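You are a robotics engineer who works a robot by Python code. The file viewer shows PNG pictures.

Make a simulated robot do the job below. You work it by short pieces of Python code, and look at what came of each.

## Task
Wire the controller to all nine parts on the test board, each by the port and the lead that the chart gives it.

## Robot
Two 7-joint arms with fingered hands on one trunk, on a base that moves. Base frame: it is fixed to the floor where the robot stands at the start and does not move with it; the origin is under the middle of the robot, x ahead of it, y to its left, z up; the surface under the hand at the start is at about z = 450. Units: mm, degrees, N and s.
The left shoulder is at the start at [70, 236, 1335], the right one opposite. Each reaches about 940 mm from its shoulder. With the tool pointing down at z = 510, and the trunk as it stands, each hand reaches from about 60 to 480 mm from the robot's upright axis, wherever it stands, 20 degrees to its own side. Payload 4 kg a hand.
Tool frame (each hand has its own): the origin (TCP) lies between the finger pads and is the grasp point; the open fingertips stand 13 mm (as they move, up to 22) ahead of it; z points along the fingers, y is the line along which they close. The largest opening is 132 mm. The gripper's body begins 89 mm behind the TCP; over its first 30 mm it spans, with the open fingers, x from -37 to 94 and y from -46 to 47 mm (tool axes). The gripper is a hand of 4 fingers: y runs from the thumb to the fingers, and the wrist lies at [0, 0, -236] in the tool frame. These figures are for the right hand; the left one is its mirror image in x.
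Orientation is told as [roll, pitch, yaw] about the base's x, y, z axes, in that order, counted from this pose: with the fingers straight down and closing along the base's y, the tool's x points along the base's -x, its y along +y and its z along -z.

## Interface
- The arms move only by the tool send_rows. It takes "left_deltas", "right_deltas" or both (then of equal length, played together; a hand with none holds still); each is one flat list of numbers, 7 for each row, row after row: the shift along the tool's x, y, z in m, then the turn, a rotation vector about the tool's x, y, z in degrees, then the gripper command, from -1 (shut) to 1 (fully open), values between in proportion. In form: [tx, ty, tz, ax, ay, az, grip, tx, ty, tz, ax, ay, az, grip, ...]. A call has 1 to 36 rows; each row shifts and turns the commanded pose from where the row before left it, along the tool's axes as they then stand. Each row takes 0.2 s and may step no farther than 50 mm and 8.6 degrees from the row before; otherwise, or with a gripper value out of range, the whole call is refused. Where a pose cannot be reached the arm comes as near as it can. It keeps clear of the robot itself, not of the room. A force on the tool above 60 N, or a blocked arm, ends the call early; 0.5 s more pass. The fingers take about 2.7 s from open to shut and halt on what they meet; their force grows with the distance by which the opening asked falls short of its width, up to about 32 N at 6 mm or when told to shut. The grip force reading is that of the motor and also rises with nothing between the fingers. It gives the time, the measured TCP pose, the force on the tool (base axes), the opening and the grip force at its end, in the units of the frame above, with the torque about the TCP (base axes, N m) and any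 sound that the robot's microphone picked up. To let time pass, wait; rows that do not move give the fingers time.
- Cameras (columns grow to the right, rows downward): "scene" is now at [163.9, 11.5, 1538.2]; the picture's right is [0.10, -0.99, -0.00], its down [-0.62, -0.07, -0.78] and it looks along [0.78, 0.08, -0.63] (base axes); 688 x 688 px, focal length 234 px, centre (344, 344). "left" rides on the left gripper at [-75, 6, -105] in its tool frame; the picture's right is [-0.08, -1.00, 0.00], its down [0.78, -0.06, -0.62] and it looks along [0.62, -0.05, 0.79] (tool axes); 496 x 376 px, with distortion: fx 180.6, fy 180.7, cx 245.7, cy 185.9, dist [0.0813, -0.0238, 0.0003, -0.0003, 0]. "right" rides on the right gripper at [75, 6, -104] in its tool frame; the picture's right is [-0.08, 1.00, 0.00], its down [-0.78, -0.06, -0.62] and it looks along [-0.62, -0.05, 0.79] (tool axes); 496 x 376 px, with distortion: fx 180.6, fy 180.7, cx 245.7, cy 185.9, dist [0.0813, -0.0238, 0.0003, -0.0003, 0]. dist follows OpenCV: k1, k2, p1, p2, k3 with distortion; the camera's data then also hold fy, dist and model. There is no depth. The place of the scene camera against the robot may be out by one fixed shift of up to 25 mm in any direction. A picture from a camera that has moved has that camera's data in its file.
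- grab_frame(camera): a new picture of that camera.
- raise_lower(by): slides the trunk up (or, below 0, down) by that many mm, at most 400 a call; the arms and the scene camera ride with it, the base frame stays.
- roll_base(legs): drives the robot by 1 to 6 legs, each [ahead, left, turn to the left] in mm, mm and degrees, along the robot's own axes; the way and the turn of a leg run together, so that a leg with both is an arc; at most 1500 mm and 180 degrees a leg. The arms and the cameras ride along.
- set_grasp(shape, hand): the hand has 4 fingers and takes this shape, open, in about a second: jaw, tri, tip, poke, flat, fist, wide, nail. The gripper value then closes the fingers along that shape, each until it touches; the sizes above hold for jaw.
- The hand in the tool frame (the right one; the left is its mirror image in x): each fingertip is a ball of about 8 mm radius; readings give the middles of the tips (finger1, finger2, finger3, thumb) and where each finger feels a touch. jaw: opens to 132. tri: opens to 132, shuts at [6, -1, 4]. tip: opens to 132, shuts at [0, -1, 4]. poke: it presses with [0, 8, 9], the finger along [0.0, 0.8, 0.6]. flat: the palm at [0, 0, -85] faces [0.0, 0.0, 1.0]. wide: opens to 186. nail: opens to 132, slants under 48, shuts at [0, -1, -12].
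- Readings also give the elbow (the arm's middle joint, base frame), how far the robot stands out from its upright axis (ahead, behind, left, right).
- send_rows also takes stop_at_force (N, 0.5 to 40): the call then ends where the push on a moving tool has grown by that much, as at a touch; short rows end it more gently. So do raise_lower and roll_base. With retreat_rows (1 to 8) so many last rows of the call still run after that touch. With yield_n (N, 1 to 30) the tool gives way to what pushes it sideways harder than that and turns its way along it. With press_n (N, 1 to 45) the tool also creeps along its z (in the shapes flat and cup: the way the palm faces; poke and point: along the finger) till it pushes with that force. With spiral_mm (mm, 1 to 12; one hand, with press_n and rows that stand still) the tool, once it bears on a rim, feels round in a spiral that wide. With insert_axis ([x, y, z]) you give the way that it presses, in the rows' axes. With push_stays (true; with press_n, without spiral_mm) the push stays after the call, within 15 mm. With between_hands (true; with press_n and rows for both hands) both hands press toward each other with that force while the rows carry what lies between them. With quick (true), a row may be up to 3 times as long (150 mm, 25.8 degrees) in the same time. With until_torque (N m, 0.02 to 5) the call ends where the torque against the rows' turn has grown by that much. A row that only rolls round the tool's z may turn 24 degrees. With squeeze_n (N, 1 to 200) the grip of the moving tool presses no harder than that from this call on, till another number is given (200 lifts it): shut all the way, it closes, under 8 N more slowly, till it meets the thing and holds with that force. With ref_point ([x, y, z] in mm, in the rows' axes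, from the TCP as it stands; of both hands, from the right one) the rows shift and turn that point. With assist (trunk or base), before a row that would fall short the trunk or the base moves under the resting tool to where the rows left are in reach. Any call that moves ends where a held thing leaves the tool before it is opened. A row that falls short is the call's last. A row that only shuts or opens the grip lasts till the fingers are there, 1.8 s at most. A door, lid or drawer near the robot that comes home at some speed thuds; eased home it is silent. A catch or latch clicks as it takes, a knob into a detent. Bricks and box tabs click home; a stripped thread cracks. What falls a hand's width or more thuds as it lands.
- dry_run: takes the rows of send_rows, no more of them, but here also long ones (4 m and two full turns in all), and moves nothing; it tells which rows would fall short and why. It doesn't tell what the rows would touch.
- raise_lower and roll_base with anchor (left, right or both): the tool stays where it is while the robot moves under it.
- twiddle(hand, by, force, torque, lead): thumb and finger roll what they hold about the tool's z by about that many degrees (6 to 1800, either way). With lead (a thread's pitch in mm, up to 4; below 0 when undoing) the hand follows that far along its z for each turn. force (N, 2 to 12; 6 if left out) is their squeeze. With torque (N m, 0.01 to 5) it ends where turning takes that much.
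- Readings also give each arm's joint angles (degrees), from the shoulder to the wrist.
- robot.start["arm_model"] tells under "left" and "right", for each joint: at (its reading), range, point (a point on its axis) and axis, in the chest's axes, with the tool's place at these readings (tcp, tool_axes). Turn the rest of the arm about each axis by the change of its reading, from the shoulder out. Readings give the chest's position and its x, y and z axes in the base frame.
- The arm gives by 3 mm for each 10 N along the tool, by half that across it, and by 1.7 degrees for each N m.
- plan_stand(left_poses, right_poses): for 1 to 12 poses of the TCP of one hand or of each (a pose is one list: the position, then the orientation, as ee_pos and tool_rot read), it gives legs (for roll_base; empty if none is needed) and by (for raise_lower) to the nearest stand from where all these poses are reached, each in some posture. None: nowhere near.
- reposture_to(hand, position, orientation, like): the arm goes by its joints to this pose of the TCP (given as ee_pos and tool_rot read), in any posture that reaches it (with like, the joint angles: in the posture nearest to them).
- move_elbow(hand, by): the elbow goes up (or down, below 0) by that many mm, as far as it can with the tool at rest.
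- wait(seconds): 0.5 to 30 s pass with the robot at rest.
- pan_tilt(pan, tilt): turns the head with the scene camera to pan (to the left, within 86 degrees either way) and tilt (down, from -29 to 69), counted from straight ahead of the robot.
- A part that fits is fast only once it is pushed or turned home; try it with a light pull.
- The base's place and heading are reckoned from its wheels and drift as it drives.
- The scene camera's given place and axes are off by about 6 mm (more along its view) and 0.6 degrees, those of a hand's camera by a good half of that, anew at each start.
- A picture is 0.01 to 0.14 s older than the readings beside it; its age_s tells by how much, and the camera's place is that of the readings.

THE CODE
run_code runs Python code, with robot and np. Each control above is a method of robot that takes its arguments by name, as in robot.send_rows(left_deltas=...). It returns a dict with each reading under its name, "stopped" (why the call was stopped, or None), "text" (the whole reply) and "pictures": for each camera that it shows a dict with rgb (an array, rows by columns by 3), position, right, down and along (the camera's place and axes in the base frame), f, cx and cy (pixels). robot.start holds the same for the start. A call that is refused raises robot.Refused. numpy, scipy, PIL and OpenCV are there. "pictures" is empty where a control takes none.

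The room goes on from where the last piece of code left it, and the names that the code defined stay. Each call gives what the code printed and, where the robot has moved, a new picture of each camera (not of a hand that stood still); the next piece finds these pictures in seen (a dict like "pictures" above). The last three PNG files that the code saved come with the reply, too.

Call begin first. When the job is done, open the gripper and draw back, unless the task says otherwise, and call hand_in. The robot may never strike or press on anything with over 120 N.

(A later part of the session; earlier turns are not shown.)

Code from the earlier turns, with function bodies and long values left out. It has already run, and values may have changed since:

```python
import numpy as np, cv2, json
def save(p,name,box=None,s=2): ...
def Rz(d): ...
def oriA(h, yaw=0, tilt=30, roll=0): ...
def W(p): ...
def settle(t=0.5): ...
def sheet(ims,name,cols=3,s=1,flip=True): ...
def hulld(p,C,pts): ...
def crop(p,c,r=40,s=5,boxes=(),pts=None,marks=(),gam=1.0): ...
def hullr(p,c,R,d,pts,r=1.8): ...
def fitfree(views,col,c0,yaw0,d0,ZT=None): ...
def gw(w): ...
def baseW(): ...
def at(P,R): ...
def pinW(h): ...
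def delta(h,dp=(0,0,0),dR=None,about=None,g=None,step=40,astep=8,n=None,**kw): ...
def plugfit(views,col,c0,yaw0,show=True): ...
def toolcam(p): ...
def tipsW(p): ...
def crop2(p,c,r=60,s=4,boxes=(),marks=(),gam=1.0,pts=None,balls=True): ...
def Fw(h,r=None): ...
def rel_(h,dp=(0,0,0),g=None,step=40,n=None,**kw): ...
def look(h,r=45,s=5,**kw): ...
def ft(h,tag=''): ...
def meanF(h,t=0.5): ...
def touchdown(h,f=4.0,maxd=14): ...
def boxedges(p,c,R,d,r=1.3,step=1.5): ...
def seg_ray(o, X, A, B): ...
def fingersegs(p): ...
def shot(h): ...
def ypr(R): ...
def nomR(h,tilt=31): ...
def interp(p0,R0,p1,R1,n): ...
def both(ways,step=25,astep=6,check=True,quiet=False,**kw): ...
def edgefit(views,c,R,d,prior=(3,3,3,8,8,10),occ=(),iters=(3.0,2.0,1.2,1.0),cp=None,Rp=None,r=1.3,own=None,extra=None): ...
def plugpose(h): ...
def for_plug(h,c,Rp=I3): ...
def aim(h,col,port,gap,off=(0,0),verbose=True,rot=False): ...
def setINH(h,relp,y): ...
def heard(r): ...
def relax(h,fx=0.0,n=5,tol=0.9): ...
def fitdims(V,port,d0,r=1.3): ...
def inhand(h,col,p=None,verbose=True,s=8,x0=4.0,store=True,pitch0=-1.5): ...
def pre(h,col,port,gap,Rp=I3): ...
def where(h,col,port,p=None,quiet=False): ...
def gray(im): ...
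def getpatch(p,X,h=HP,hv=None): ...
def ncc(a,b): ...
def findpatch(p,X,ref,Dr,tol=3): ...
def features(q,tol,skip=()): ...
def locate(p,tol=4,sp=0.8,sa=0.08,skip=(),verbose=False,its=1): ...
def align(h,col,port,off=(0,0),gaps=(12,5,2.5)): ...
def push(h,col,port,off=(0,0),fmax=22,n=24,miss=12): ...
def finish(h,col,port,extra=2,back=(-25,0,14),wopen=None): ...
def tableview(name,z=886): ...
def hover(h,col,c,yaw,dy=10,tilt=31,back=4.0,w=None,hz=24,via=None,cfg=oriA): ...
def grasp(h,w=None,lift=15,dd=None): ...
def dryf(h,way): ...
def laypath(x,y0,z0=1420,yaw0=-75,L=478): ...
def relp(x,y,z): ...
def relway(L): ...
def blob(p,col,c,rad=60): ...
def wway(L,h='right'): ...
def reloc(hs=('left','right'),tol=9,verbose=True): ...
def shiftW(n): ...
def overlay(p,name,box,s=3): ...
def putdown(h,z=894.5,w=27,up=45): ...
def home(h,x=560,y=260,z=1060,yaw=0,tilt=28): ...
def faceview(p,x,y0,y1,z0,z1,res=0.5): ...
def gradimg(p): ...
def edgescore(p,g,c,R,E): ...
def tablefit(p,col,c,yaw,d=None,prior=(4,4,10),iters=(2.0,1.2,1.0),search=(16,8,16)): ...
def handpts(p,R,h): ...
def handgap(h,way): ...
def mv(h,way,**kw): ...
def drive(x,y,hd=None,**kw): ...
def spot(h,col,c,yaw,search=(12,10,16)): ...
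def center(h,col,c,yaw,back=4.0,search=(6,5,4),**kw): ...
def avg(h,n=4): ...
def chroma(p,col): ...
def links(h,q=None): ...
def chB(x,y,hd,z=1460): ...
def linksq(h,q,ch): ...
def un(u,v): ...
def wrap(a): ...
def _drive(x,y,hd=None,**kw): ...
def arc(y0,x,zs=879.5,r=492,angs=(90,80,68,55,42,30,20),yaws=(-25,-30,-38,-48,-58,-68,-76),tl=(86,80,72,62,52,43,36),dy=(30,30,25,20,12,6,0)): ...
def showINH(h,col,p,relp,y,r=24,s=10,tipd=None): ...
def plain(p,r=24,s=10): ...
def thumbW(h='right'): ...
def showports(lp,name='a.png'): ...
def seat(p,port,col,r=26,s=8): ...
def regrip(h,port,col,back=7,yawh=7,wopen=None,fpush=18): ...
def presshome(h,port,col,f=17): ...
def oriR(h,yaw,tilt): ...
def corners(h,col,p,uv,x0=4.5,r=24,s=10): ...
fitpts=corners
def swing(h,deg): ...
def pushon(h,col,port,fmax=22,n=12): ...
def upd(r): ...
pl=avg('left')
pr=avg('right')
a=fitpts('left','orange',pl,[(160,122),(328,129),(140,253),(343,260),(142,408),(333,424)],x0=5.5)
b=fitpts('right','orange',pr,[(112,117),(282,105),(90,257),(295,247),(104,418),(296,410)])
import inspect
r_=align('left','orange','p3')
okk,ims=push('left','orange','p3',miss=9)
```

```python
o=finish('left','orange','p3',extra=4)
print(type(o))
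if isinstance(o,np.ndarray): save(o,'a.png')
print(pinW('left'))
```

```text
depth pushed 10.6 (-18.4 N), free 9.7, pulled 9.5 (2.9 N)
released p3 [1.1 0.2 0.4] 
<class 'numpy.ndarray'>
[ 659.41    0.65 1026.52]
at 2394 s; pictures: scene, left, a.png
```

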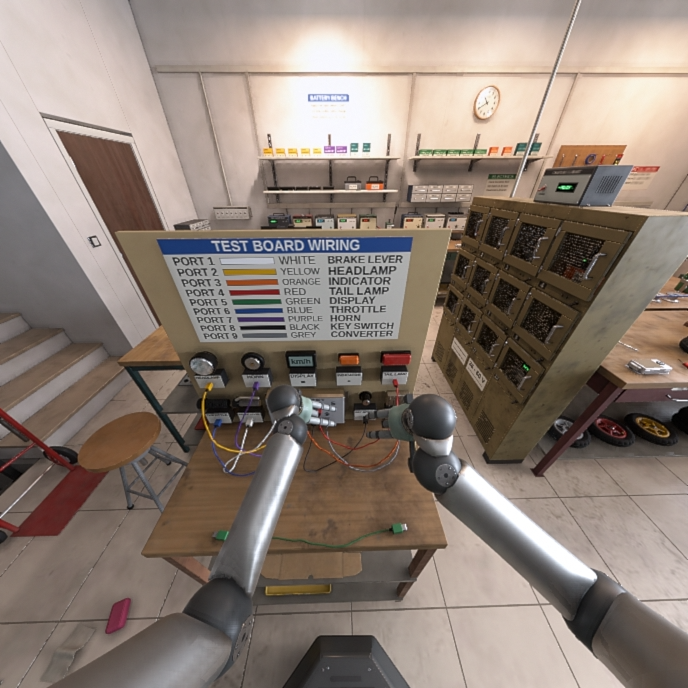

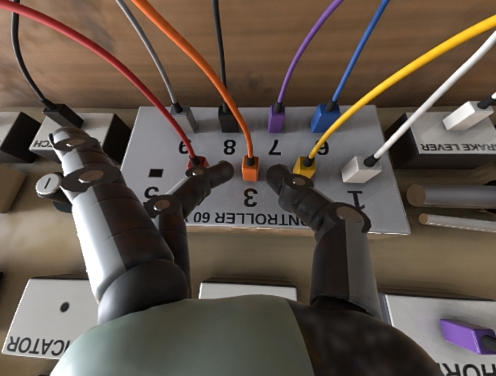

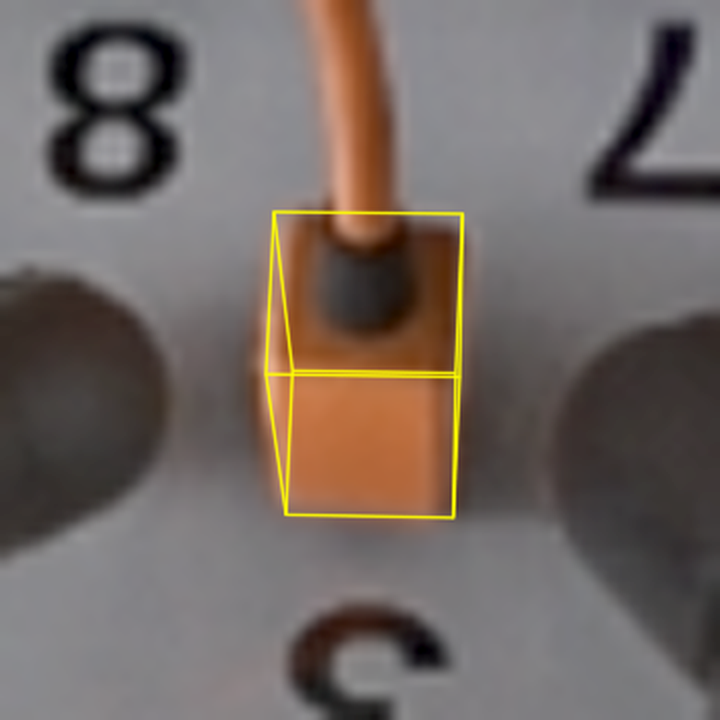

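```python
rel_('left',[-45,0,45],step=10)
print(pinW('left'),Fw('left'))
rel_('left',[-90,0,35],step=20)
print(pinW('left'),Fw('left'))
rel_('left',[-55,40,5],step=20)
print(pinW('left'),Fw('left'))
p=shot('scene')
save(crop(p,(160,330,460,570),4) if False else cv2.resize(p['rgb'][330:570,160:460],None,fx=4,fy=4,interpolation=cv2.INTER_CUBIC),'a.png')
```

```text
[ 613.06    1.69 1070.32] [-0.21 -0.08  0.4 ]
[ 523.72    1.94 1105.22] [-0.27 -0.43  0.3 ]
[ 466.08   41.6  1109.82] [0.55 0.44 0.  ]
at 2399 s; pictures: scene, left
```

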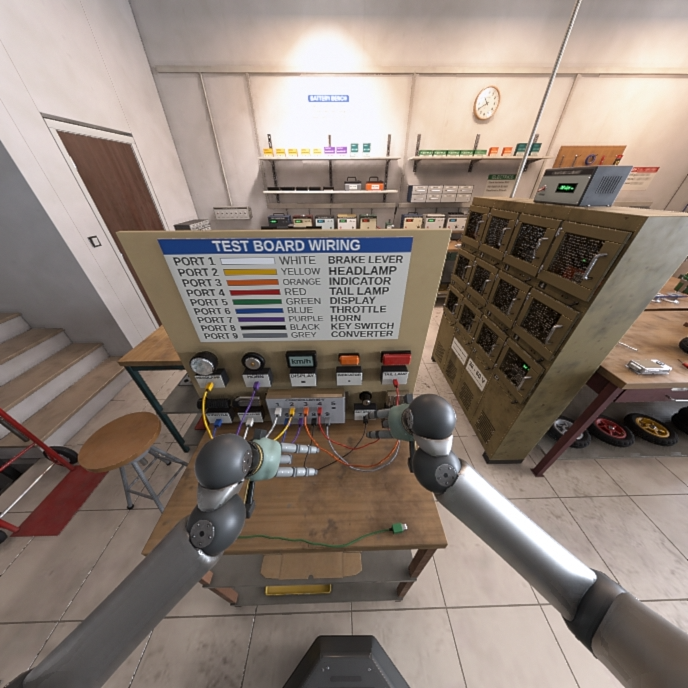

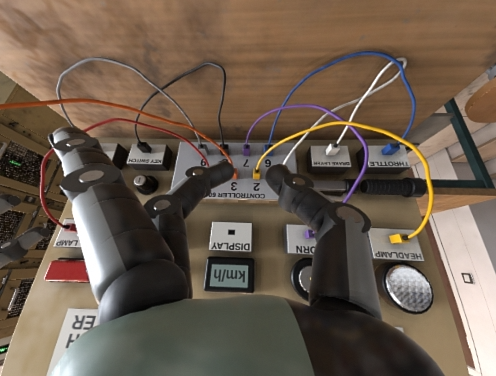

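```python
drive(-16,-25,0)
settle(); reloc()
print(baseW(),pinW('left'),pinW('right'))
mv('right',pre('right','orange','ind',110,Rz(1.5)))
print(pinW('right'),Fw('right'))
pr=avg('right')
save(plain(pr),'a.png')
```

```text
base (array([-16.51, -22.95]), np.float64(-1.473969814451209)) 
reloc 25 [-0.36 -0.61 -0.14] maxres 1.7 base (array([-16.09, -24.33]), np.float64(-1.336795263258466))
(array([-16.09, -24.33]), np.float64(-1.336795263258466)) [ 467.94  138.3  1110.11] [ 530.64 -177.97 1137.4 ]
[ 576.69 -153.18 1126.1 ] [0.02 1.91 0.2 ]
at 2404 s; pictures: scene, right, left, a.png
```

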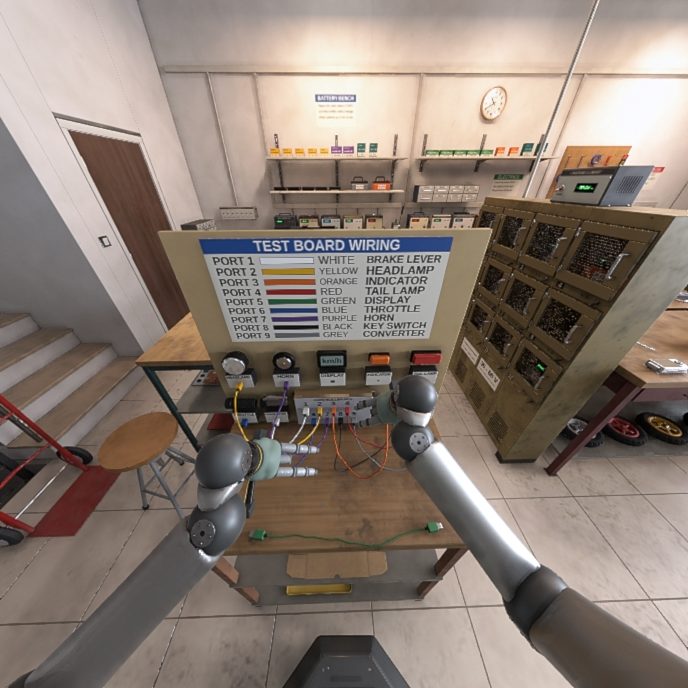

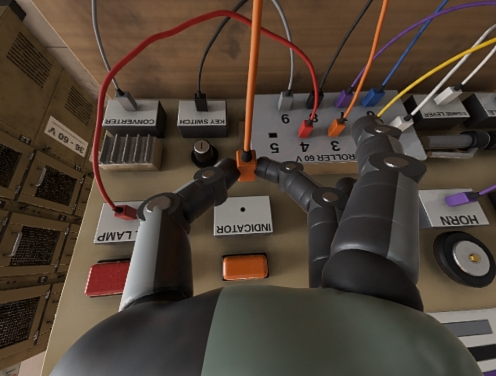

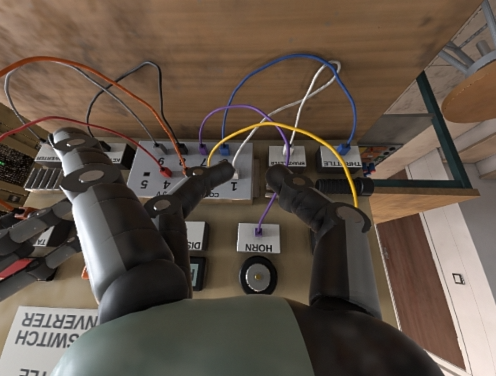

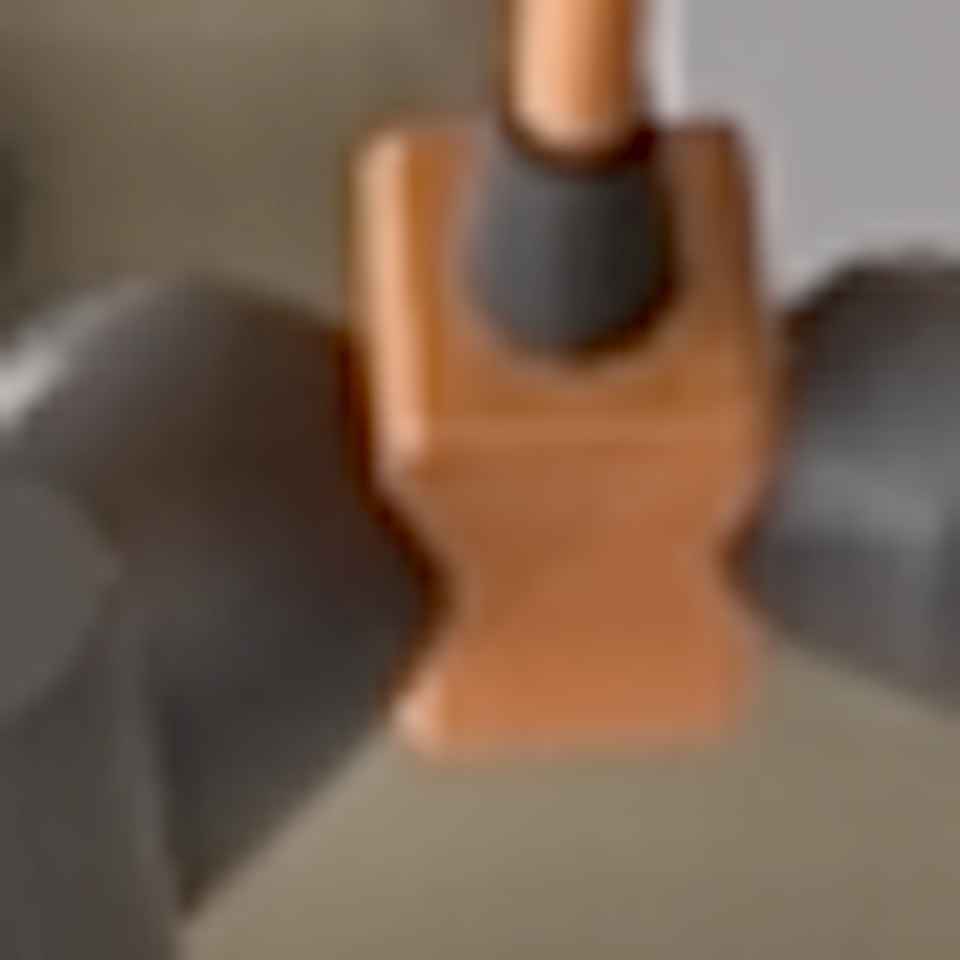

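```python
mv('right',pre('right','orange','ind',45,Rz(1.5)))
print(pinW('right'),meanF('right') if 'meanF' in globals() else '')
pr=avg('right')
b=fitpts('right','orange',pr,[(112,117),(282,105),(90,257),(295,247),(104,418),(296,410)])
sheet([plain(pr),b],'a.png',cols=2)
```

```text
[ 642.81 -150.86 1129.52] [-0.21  0.3   0.05]
right [ 4.08  2.09 -3.72 -4.46  0.15 -0.54] res 0.35
at 2406 s; pictures: scene, right, a.png
```

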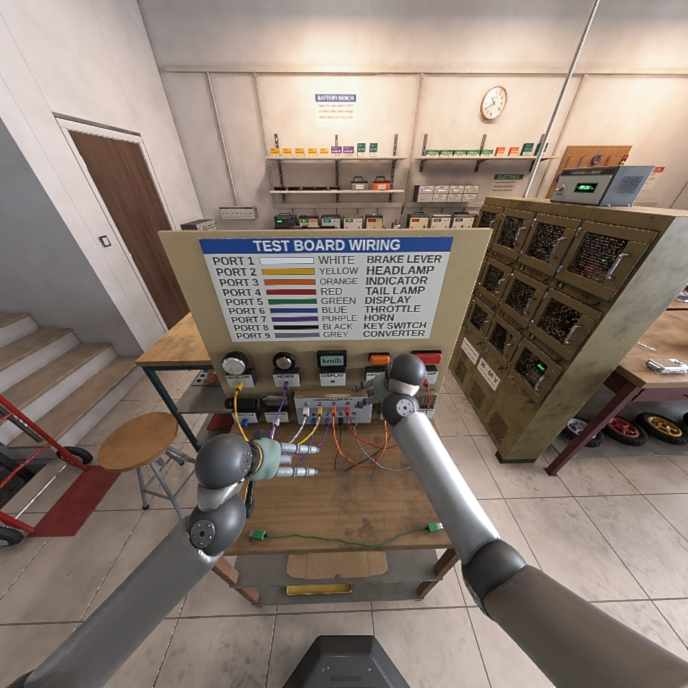

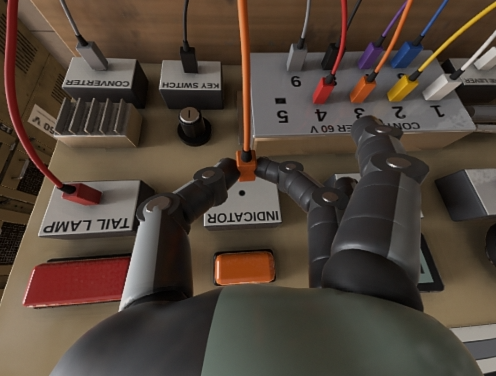

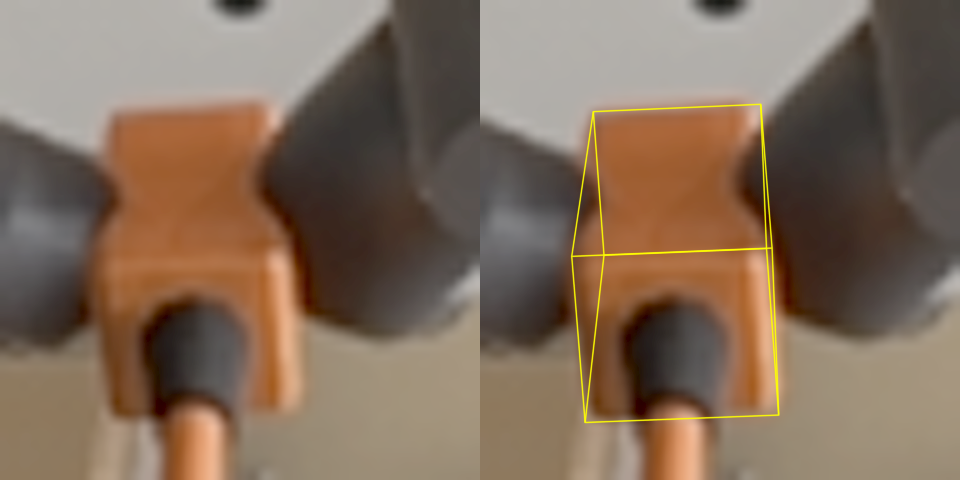

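```python
mv('right',pre('right','orange','ind',22,Rz(1.5)))
r_=align('right','orange','ind')
okk,ims=push('right','orange','ind',miss=9)
print(okk)
sheet([r_]+list(ims),'a.png',cols=4)
```

```text
aligned n 9 [-2.28 -0.39  0.42] [ 1.2 -0.1  0.1]
  8 [-0.5 -0.  -0.6] F [0.1 0.1 0. ] 14  
  8 [ 0.6  0.1 -0.7] F [-0.6 -1.2 -0.1] 14  
  8 [ 2.3  0.2 -0.9] F [-2.1 -1.3  0.1] 32  
  8 [ 2.6  0.2 -1. ] F [-3.  -1.9  0.1] 32  
  8 [ 3.4  0.2 -0.4] F [-4.  -2.2 -0.8] 32  
  8 [ 4.5 -0.  -0.4] F [-5.9 -1.5  0.1] 32  
  7 [ 5.2  0.1 -0.5] F [-7.2 -2.1  0.1] 32  
  7 [ 6.1  0.2 -0.4] F [-9.5 -2.5  0.5] 32  
  6 [ 7.1 -0.1  0.3] F [-11.6  -1.1   0.1] 32  
   >> 2424.9 ['heard: snap']
  5 [10.2  0.1  0.3] F [-8.3 -1.5 -1. ] 32  ['heard: snap']
  5 [10.6  0.1  0.1] F [-10.5  -1.2  -0.8] 32  
True
at 2426 s; pictures: scene, right, a.png
```

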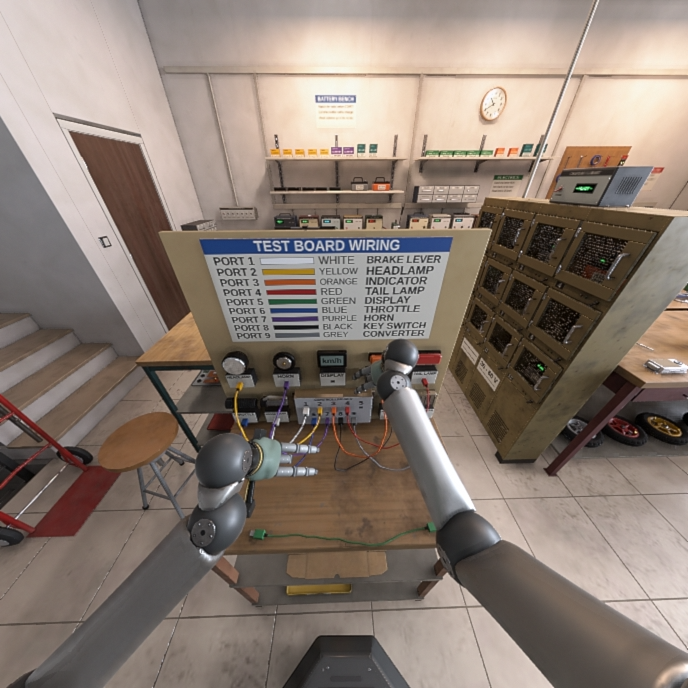

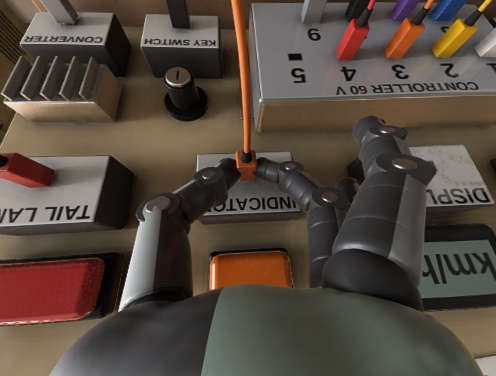

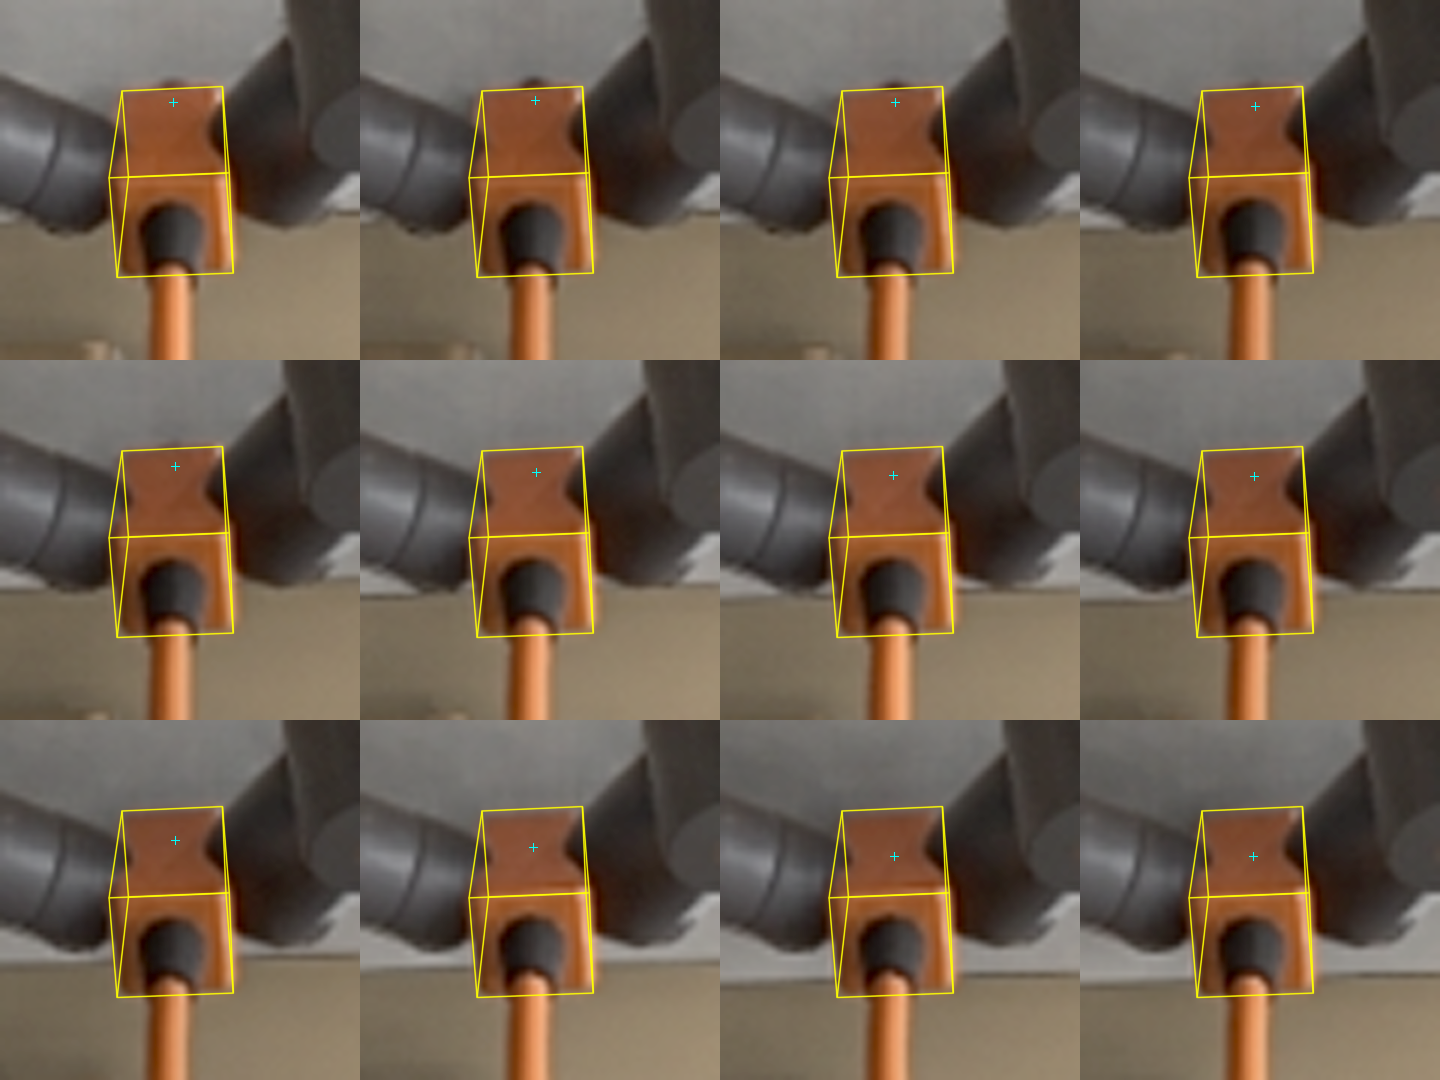

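```python
o=finish('right','orange','ind',extra=3)
save(o,'a.png')
print(pinW('right'))
rel_('right',[-50,0,35],step=10)
print(pinW('right'),Fw('right'))
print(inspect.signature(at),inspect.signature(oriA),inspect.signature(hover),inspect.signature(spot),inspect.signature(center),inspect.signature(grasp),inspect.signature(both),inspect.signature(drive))
print(robot.wait(seconds=0.5)['text'][:1500])
```

```text
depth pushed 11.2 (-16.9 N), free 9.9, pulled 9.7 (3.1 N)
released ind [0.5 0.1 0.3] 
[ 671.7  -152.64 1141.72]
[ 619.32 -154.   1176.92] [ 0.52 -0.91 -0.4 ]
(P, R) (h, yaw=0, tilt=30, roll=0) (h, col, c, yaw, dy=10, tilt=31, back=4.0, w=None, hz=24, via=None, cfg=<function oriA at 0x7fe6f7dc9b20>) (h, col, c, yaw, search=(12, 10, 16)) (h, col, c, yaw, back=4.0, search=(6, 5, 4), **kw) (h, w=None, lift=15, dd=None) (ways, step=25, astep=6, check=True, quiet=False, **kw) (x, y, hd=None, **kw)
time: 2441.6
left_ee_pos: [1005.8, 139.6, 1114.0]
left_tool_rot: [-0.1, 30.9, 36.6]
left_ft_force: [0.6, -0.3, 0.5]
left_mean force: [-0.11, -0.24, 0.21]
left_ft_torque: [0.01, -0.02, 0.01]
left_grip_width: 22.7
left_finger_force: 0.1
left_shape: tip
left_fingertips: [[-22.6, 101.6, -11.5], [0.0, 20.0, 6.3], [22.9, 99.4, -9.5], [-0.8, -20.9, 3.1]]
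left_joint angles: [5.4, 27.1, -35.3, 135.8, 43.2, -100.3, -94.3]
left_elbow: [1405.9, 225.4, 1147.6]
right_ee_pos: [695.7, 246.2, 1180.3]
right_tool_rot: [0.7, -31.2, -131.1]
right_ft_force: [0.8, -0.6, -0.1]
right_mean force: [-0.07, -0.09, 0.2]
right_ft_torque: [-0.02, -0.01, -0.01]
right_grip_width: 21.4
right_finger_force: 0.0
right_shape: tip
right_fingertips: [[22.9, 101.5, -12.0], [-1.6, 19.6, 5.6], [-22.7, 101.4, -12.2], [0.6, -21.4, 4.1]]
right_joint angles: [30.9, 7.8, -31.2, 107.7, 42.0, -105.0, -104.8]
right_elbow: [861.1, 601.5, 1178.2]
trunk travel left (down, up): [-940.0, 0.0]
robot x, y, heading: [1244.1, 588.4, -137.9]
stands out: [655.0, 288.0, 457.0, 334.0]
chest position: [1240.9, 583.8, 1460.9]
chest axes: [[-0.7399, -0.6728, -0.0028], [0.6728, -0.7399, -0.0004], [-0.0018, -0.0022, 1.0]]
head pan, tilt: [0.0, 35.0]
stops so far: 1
at 2442 s; pictures: scene, right, a.png
```

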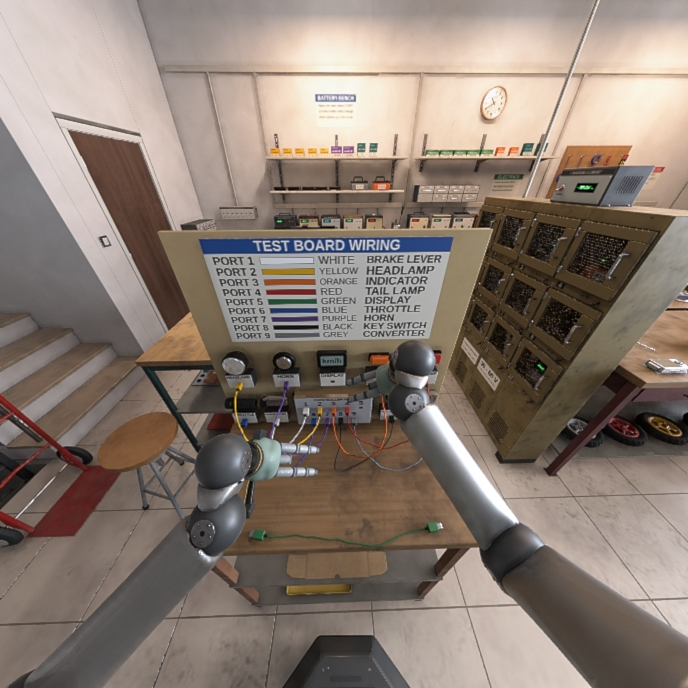

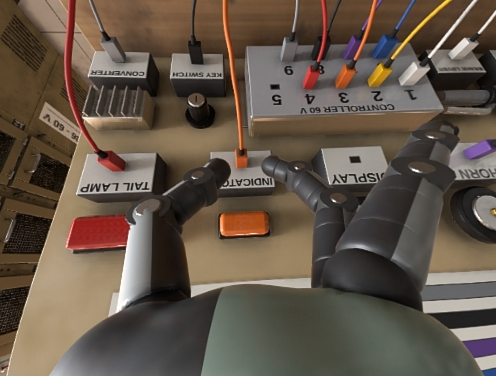

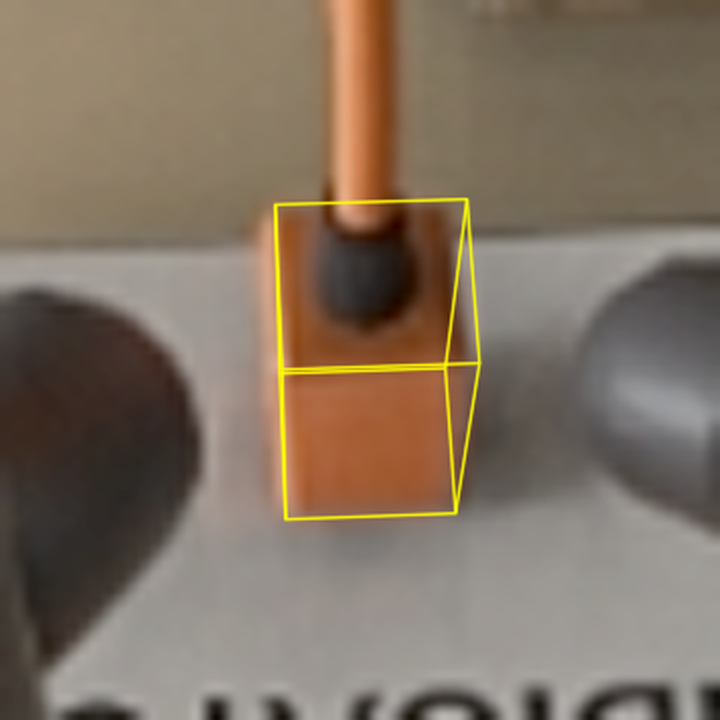

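```python
mv('right',at([600,-154,1190],oriA('right',0,38)))
drive(-160,-40,0)
settle(); reloc()
print(baseW(),pinW('left'),pinW('right'))
both({'left':[at([379,197,1050],oriA('left',0,25))],'right':[at([400,-260,1120],oriA('right',0,28)),at([386,-277,1050],oriA('right',0,25))]})
both({'left':[at([379,197,990],oriA('left',0,25))],'right':[at([386,-277,990],oriA('right',0,25))]})
settle(); reloc()
tableview('b.png')
```

```text
base (array([-154.68,  -36.6 ]), np.float64(-0.9367952632584604)) 
reloc 7 [-1.97  0.46  0.27] maxres 0.4 base (array([-152.73,  -33.03]), np.float64(-1.2080200912109547))
(array([-152.73,  -33.03]), np.float64(-1.2080200912109547)) [ 328.55  126.25 1111.42] [ 459.96 -166.66 1190.4 ]
left pin [ 377.7  196.3 1046.9] F [-0.6  0.1 -0.8] w 22.7 0.0 q [   4.   14.  -18.  119.   48.  -97. -115.]
right pin [ 400.7 -257.7 1120.7] F [-0.6 -0.   0.8] w 21.4 0.0 q [  17.   20.  -28.  121.   51. -106. -109.]
left pin [378.3 195.3 991. ] F [ 0.1 -0.5  0.3] w 22.7 0.0 q [  -1.    2.  -10.  113.   46.  -86. -125.]
right pin [ 385.6 -277.9  990.1] F [ 0.7 -0.4  0.3] w 21.3 0.0 q [   2.   -1.   -9.  110.   48.  -85. -131.]
reloc failed 0
at 2449 s; pictures: scene, right, left, b.png
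```

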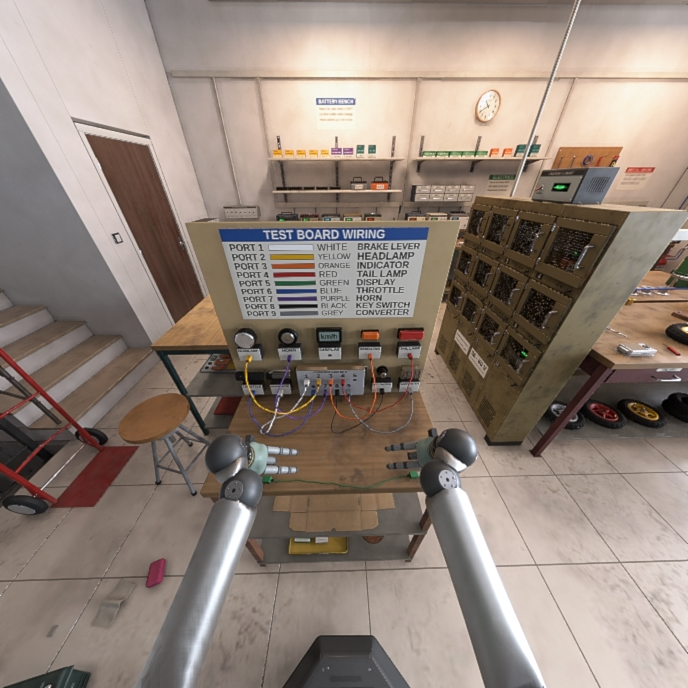

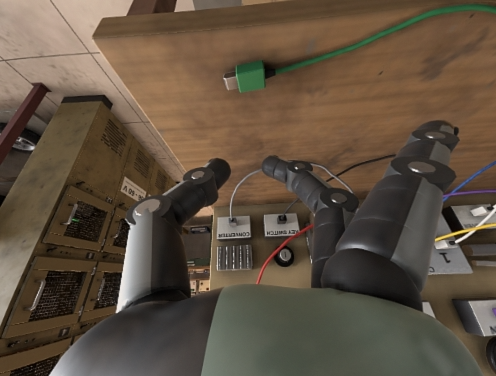

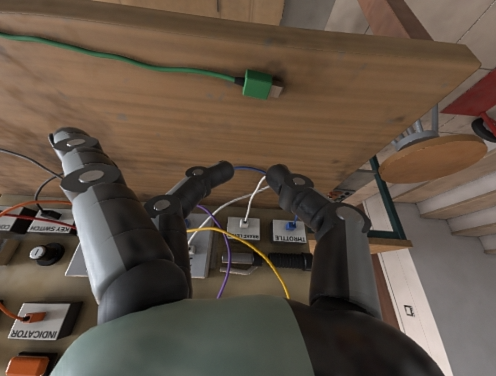

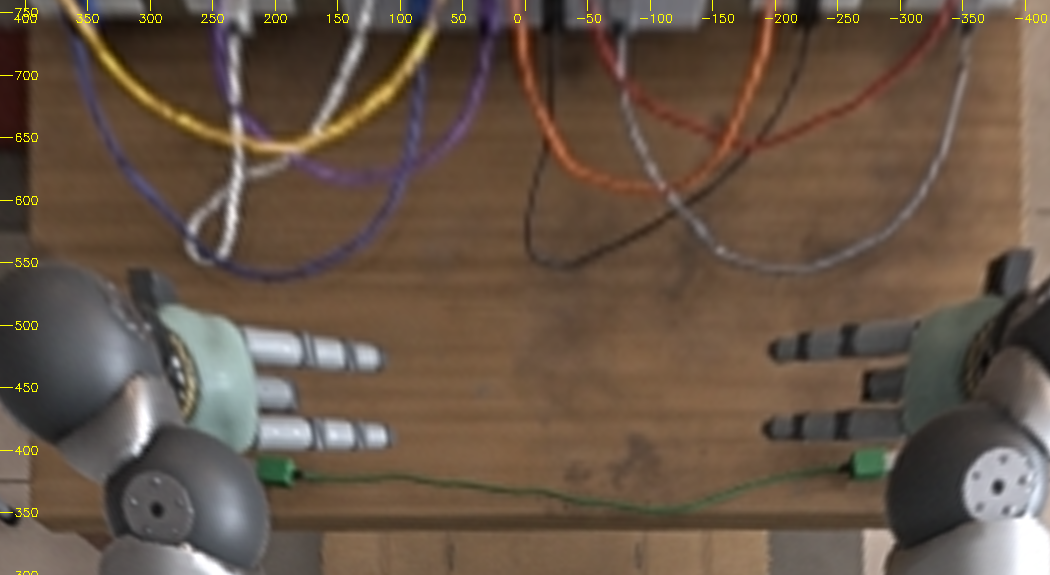

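```python
cl,yl,iml=spot('left','green',[380,197],80)
cr,yr,imr=spot('right','green',[386,-277],-80)
print(cl,yl,cr,yr)
sheet([iml,imr],'a.png',cols=2)
for n in ['DIM','PL','PLUG','TD','INH']:
    if n in globals(): print(n,globals()[n])
```

```text
spot green [378.9 202.4 886.1] 83.0
spot green [ 384.7 -269.1  886.1] -84.5
[378.9  202.41 886.09] 82.97014540296041 [ 384.68 -269.15  886.1 ] -84.50395106313222
DIM {'flat': [26, 19, 13], 'sq': [26, 19, 13.2], 'round': [26, 13.8, 13.2]}
TD (12, 11.5, 7.5)
INH {'right': (array([-1.59,  0.89,  9.59]), array([[-0.85, -0.06, -0.52],
       [-0.08,  1.  ,  0.01],
       [ 0.52,  0.05, -0.86]])), 'left': (array([ 1.56, -0.34, 10.95]), array([[ 0.86, -0.07,  0.51],
       [-0.08, -1.  ,  0.  ],
       [ 0.51, -0.04, -0.86]]))}
at 2449 s; pictures: a.png
```

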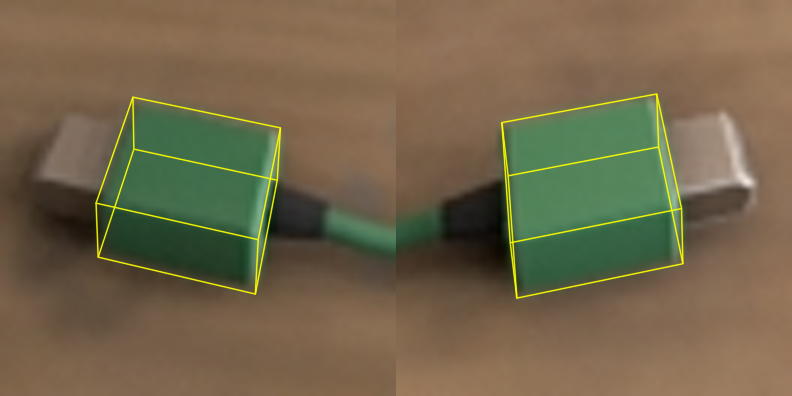

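```python
o=hover('left','green',cl,yl,dy=12,back=5.5,tilt=31,cfg=oriR,via=[at([cl[0],cl[1],960],oriA('left',40,30))])
print(o if not isinstance(o,np.ndarray) else o.shape)
o=center('left','green',cl,yl,back=5.5)
print([type(x) for x in o] if isinstance(o,(tuple,list)) else type(o))
ims_=[x for x in (o if isinstance(o,(tuple,list)) else [o]) if isinstance(x,np.ndarray) and x.ndim==3]
if ims_: save(ims_[0],'a.png')
```

```text
left green plug [378.1 200.8 886.1] 83.1 corr [-0.6 -1.7  0. ] pin z 915.6
(400, 400, 3)
left green plug [378.1 200.8 886.1] 83.2 corr [-0.6 -1.6  0. ] pin z 915.6
<class 'numpy.ndarray'>
at 2452 s; pictures: scene, left, a.png
```

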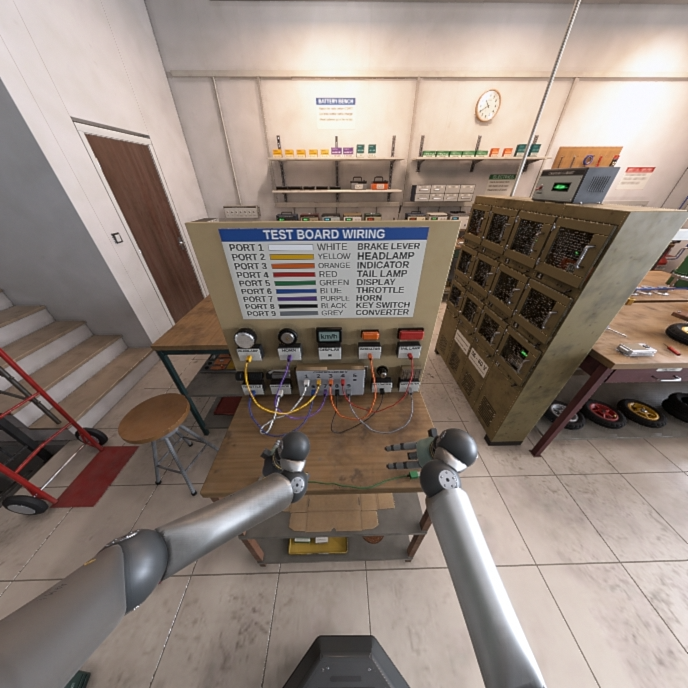

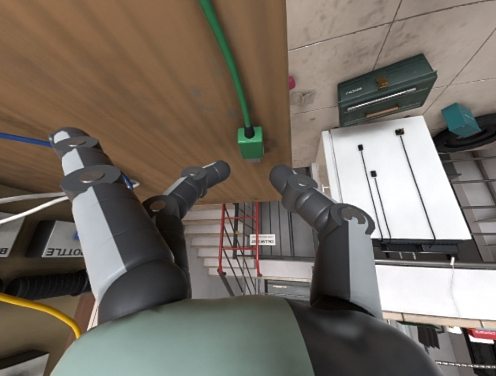

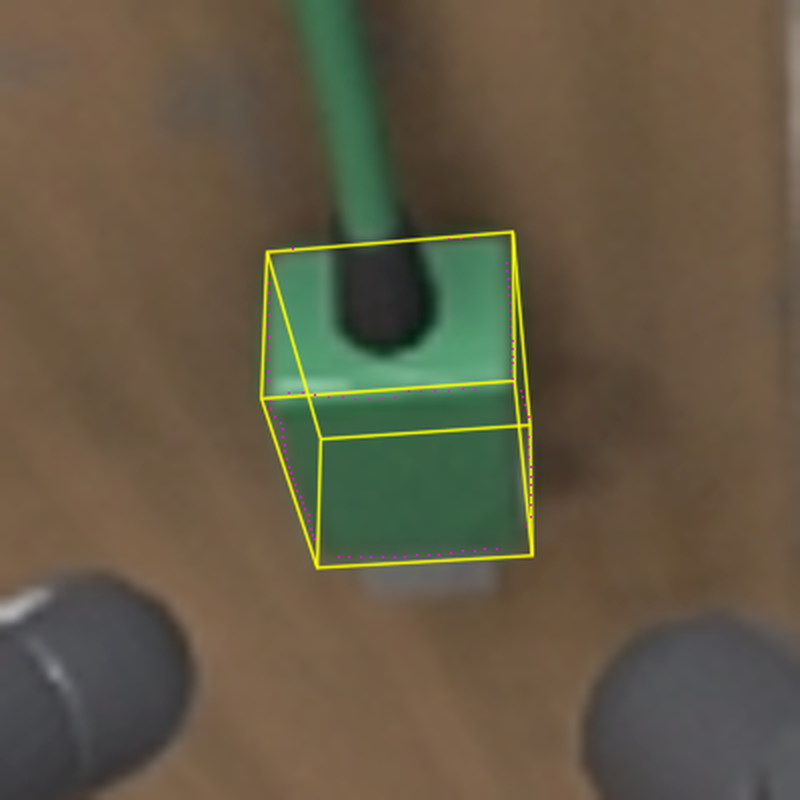

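```python
o=grasp('left',lift=12)
print(type(o))
pl=avg('left')
cr,yr,imr=spot('right','green',cr[:2],yr)
o2=hover('right','green',cr,yr,dy=12,back=5.5,tilt=31,cfg=oriR,via=[at([cr[0],cr[1],960],oriA('right',-40,30))])
sheet([cv2.resize(plain(pl),(400,400)),o2],'a.png',cols=2)
```

```text
left down: F [0.4 0.6 3.5] pin [379.  197.6 890.7] [378.7 198.6 892.2] touch [None, [-4.7, 21.7, 13.7], None, None]
held w 15.4 gf 14.5 [False, True, False, True]
<class 'list'>
spot green [ 384.7 -270.   886.1] -82.4
right green plug [ 386.2 -272.7  886.1] -81.0 corr [ 0.3 -4.2  0. ] pin z 916.3
at 2464 s; pictures: scene, right, left, a.png
```

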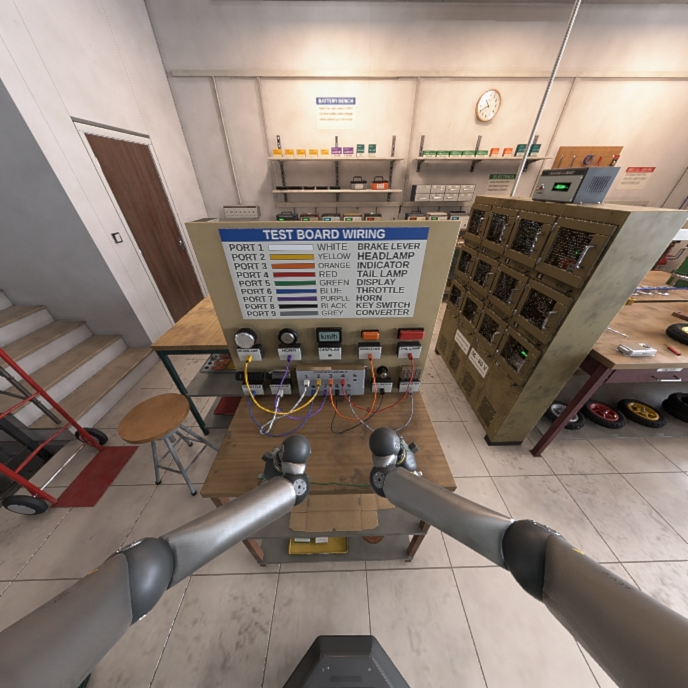

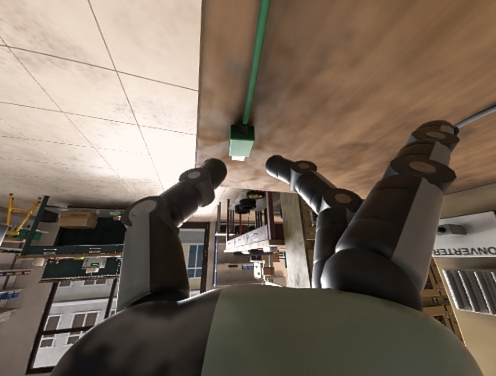

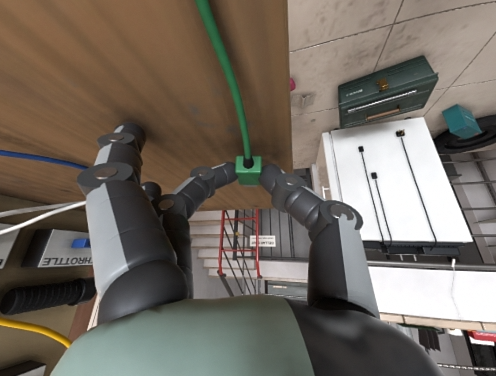

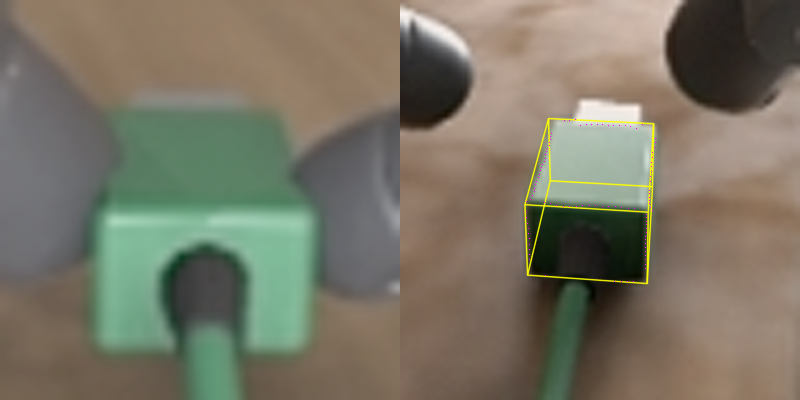

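```python
o2=center('right','green',np.array([386.2,-272.7,886.1]),-81.0,back=5.5)
o=grasp('right',lift=12)
pr=avg('right')
sheet([cv2.resize(plain(pr),(400,400)),o2],'a.png',cols=2)
```

```text
right green plug [ 386.2 -272.7  886.1] -81.0 corr [ 0.3 -4.2  0. ] pin z 916.3
right down: F [ 0.7 -0.8  5.7] pin [ 386.2 -268.9  890.6] [ 385.1 -267.6  890.8] touch [None, [5.0, 22.4, 14.1], None, [6.0, -26.6, 14.2]]
held w 15.5 gf 14.2 [False, True, False, True]
at 2473 s; pictures: scene, right, a.png
```

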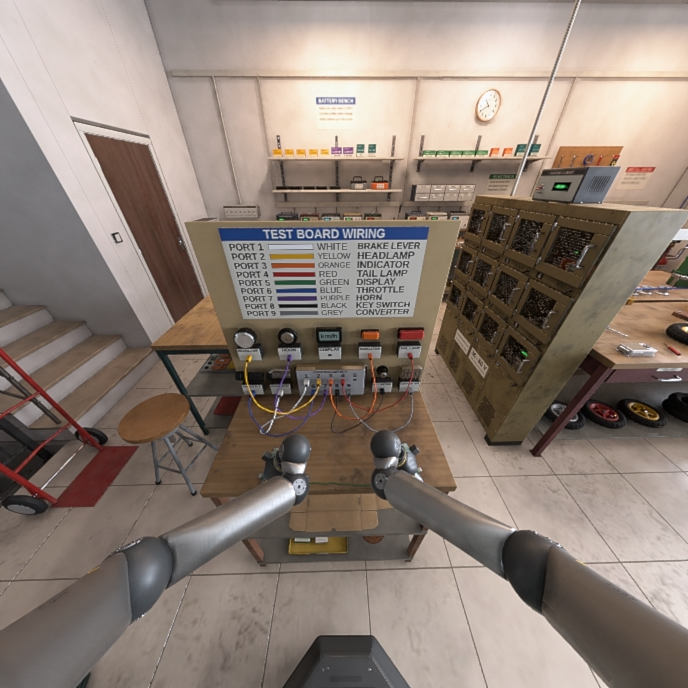

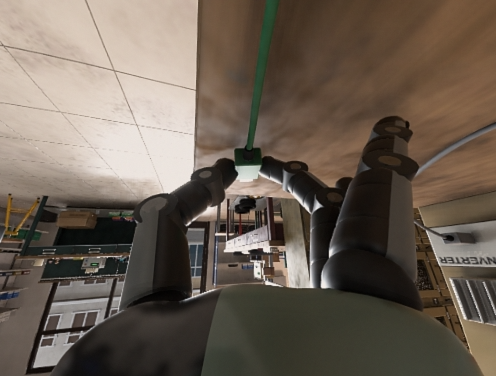

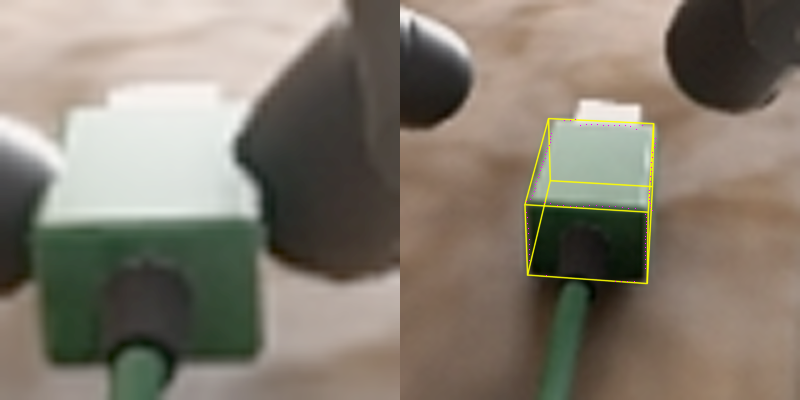

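```python
both({'left':[at([385,178,960],oriA('left',74,31)),at([400,150,1045],oriA('left',50,31)),at([410,120,1100],oriA('left',0,31))],
      'right':[at([390,-248,960],oriA('right',-74,31)),at([400,-220,1045],oriA('right',-50,31)),at([410,-190,1100],oriA('right',0,31))]})
settle(); reloc()
pl=avg('left');pr=avg('right')
sheet([plain(pl),plain(pr)],'a.png',cols=2)
```

```text
left pin [ 409.1  119.6 1098.4] F [-0.1  0.1  0.2] w 14.8 14.4 q [  19.   23.  -41.  119.   55. -100.  -99.]
right pin [ 409.3 -189.7 1098.6] F [-0.5 -0.1 -0.4] w 15.4 14.4 q [ 20.  20. -42. 117.  53. -99. -98.]
reloc 9 [ 1.12  0.03 -0.41] maxres 1.0 base (array([-153.59,  -39.16]), np.float64(-0.798298835138695))
at 2478 s; pictures: scene, right, left, a.png
```

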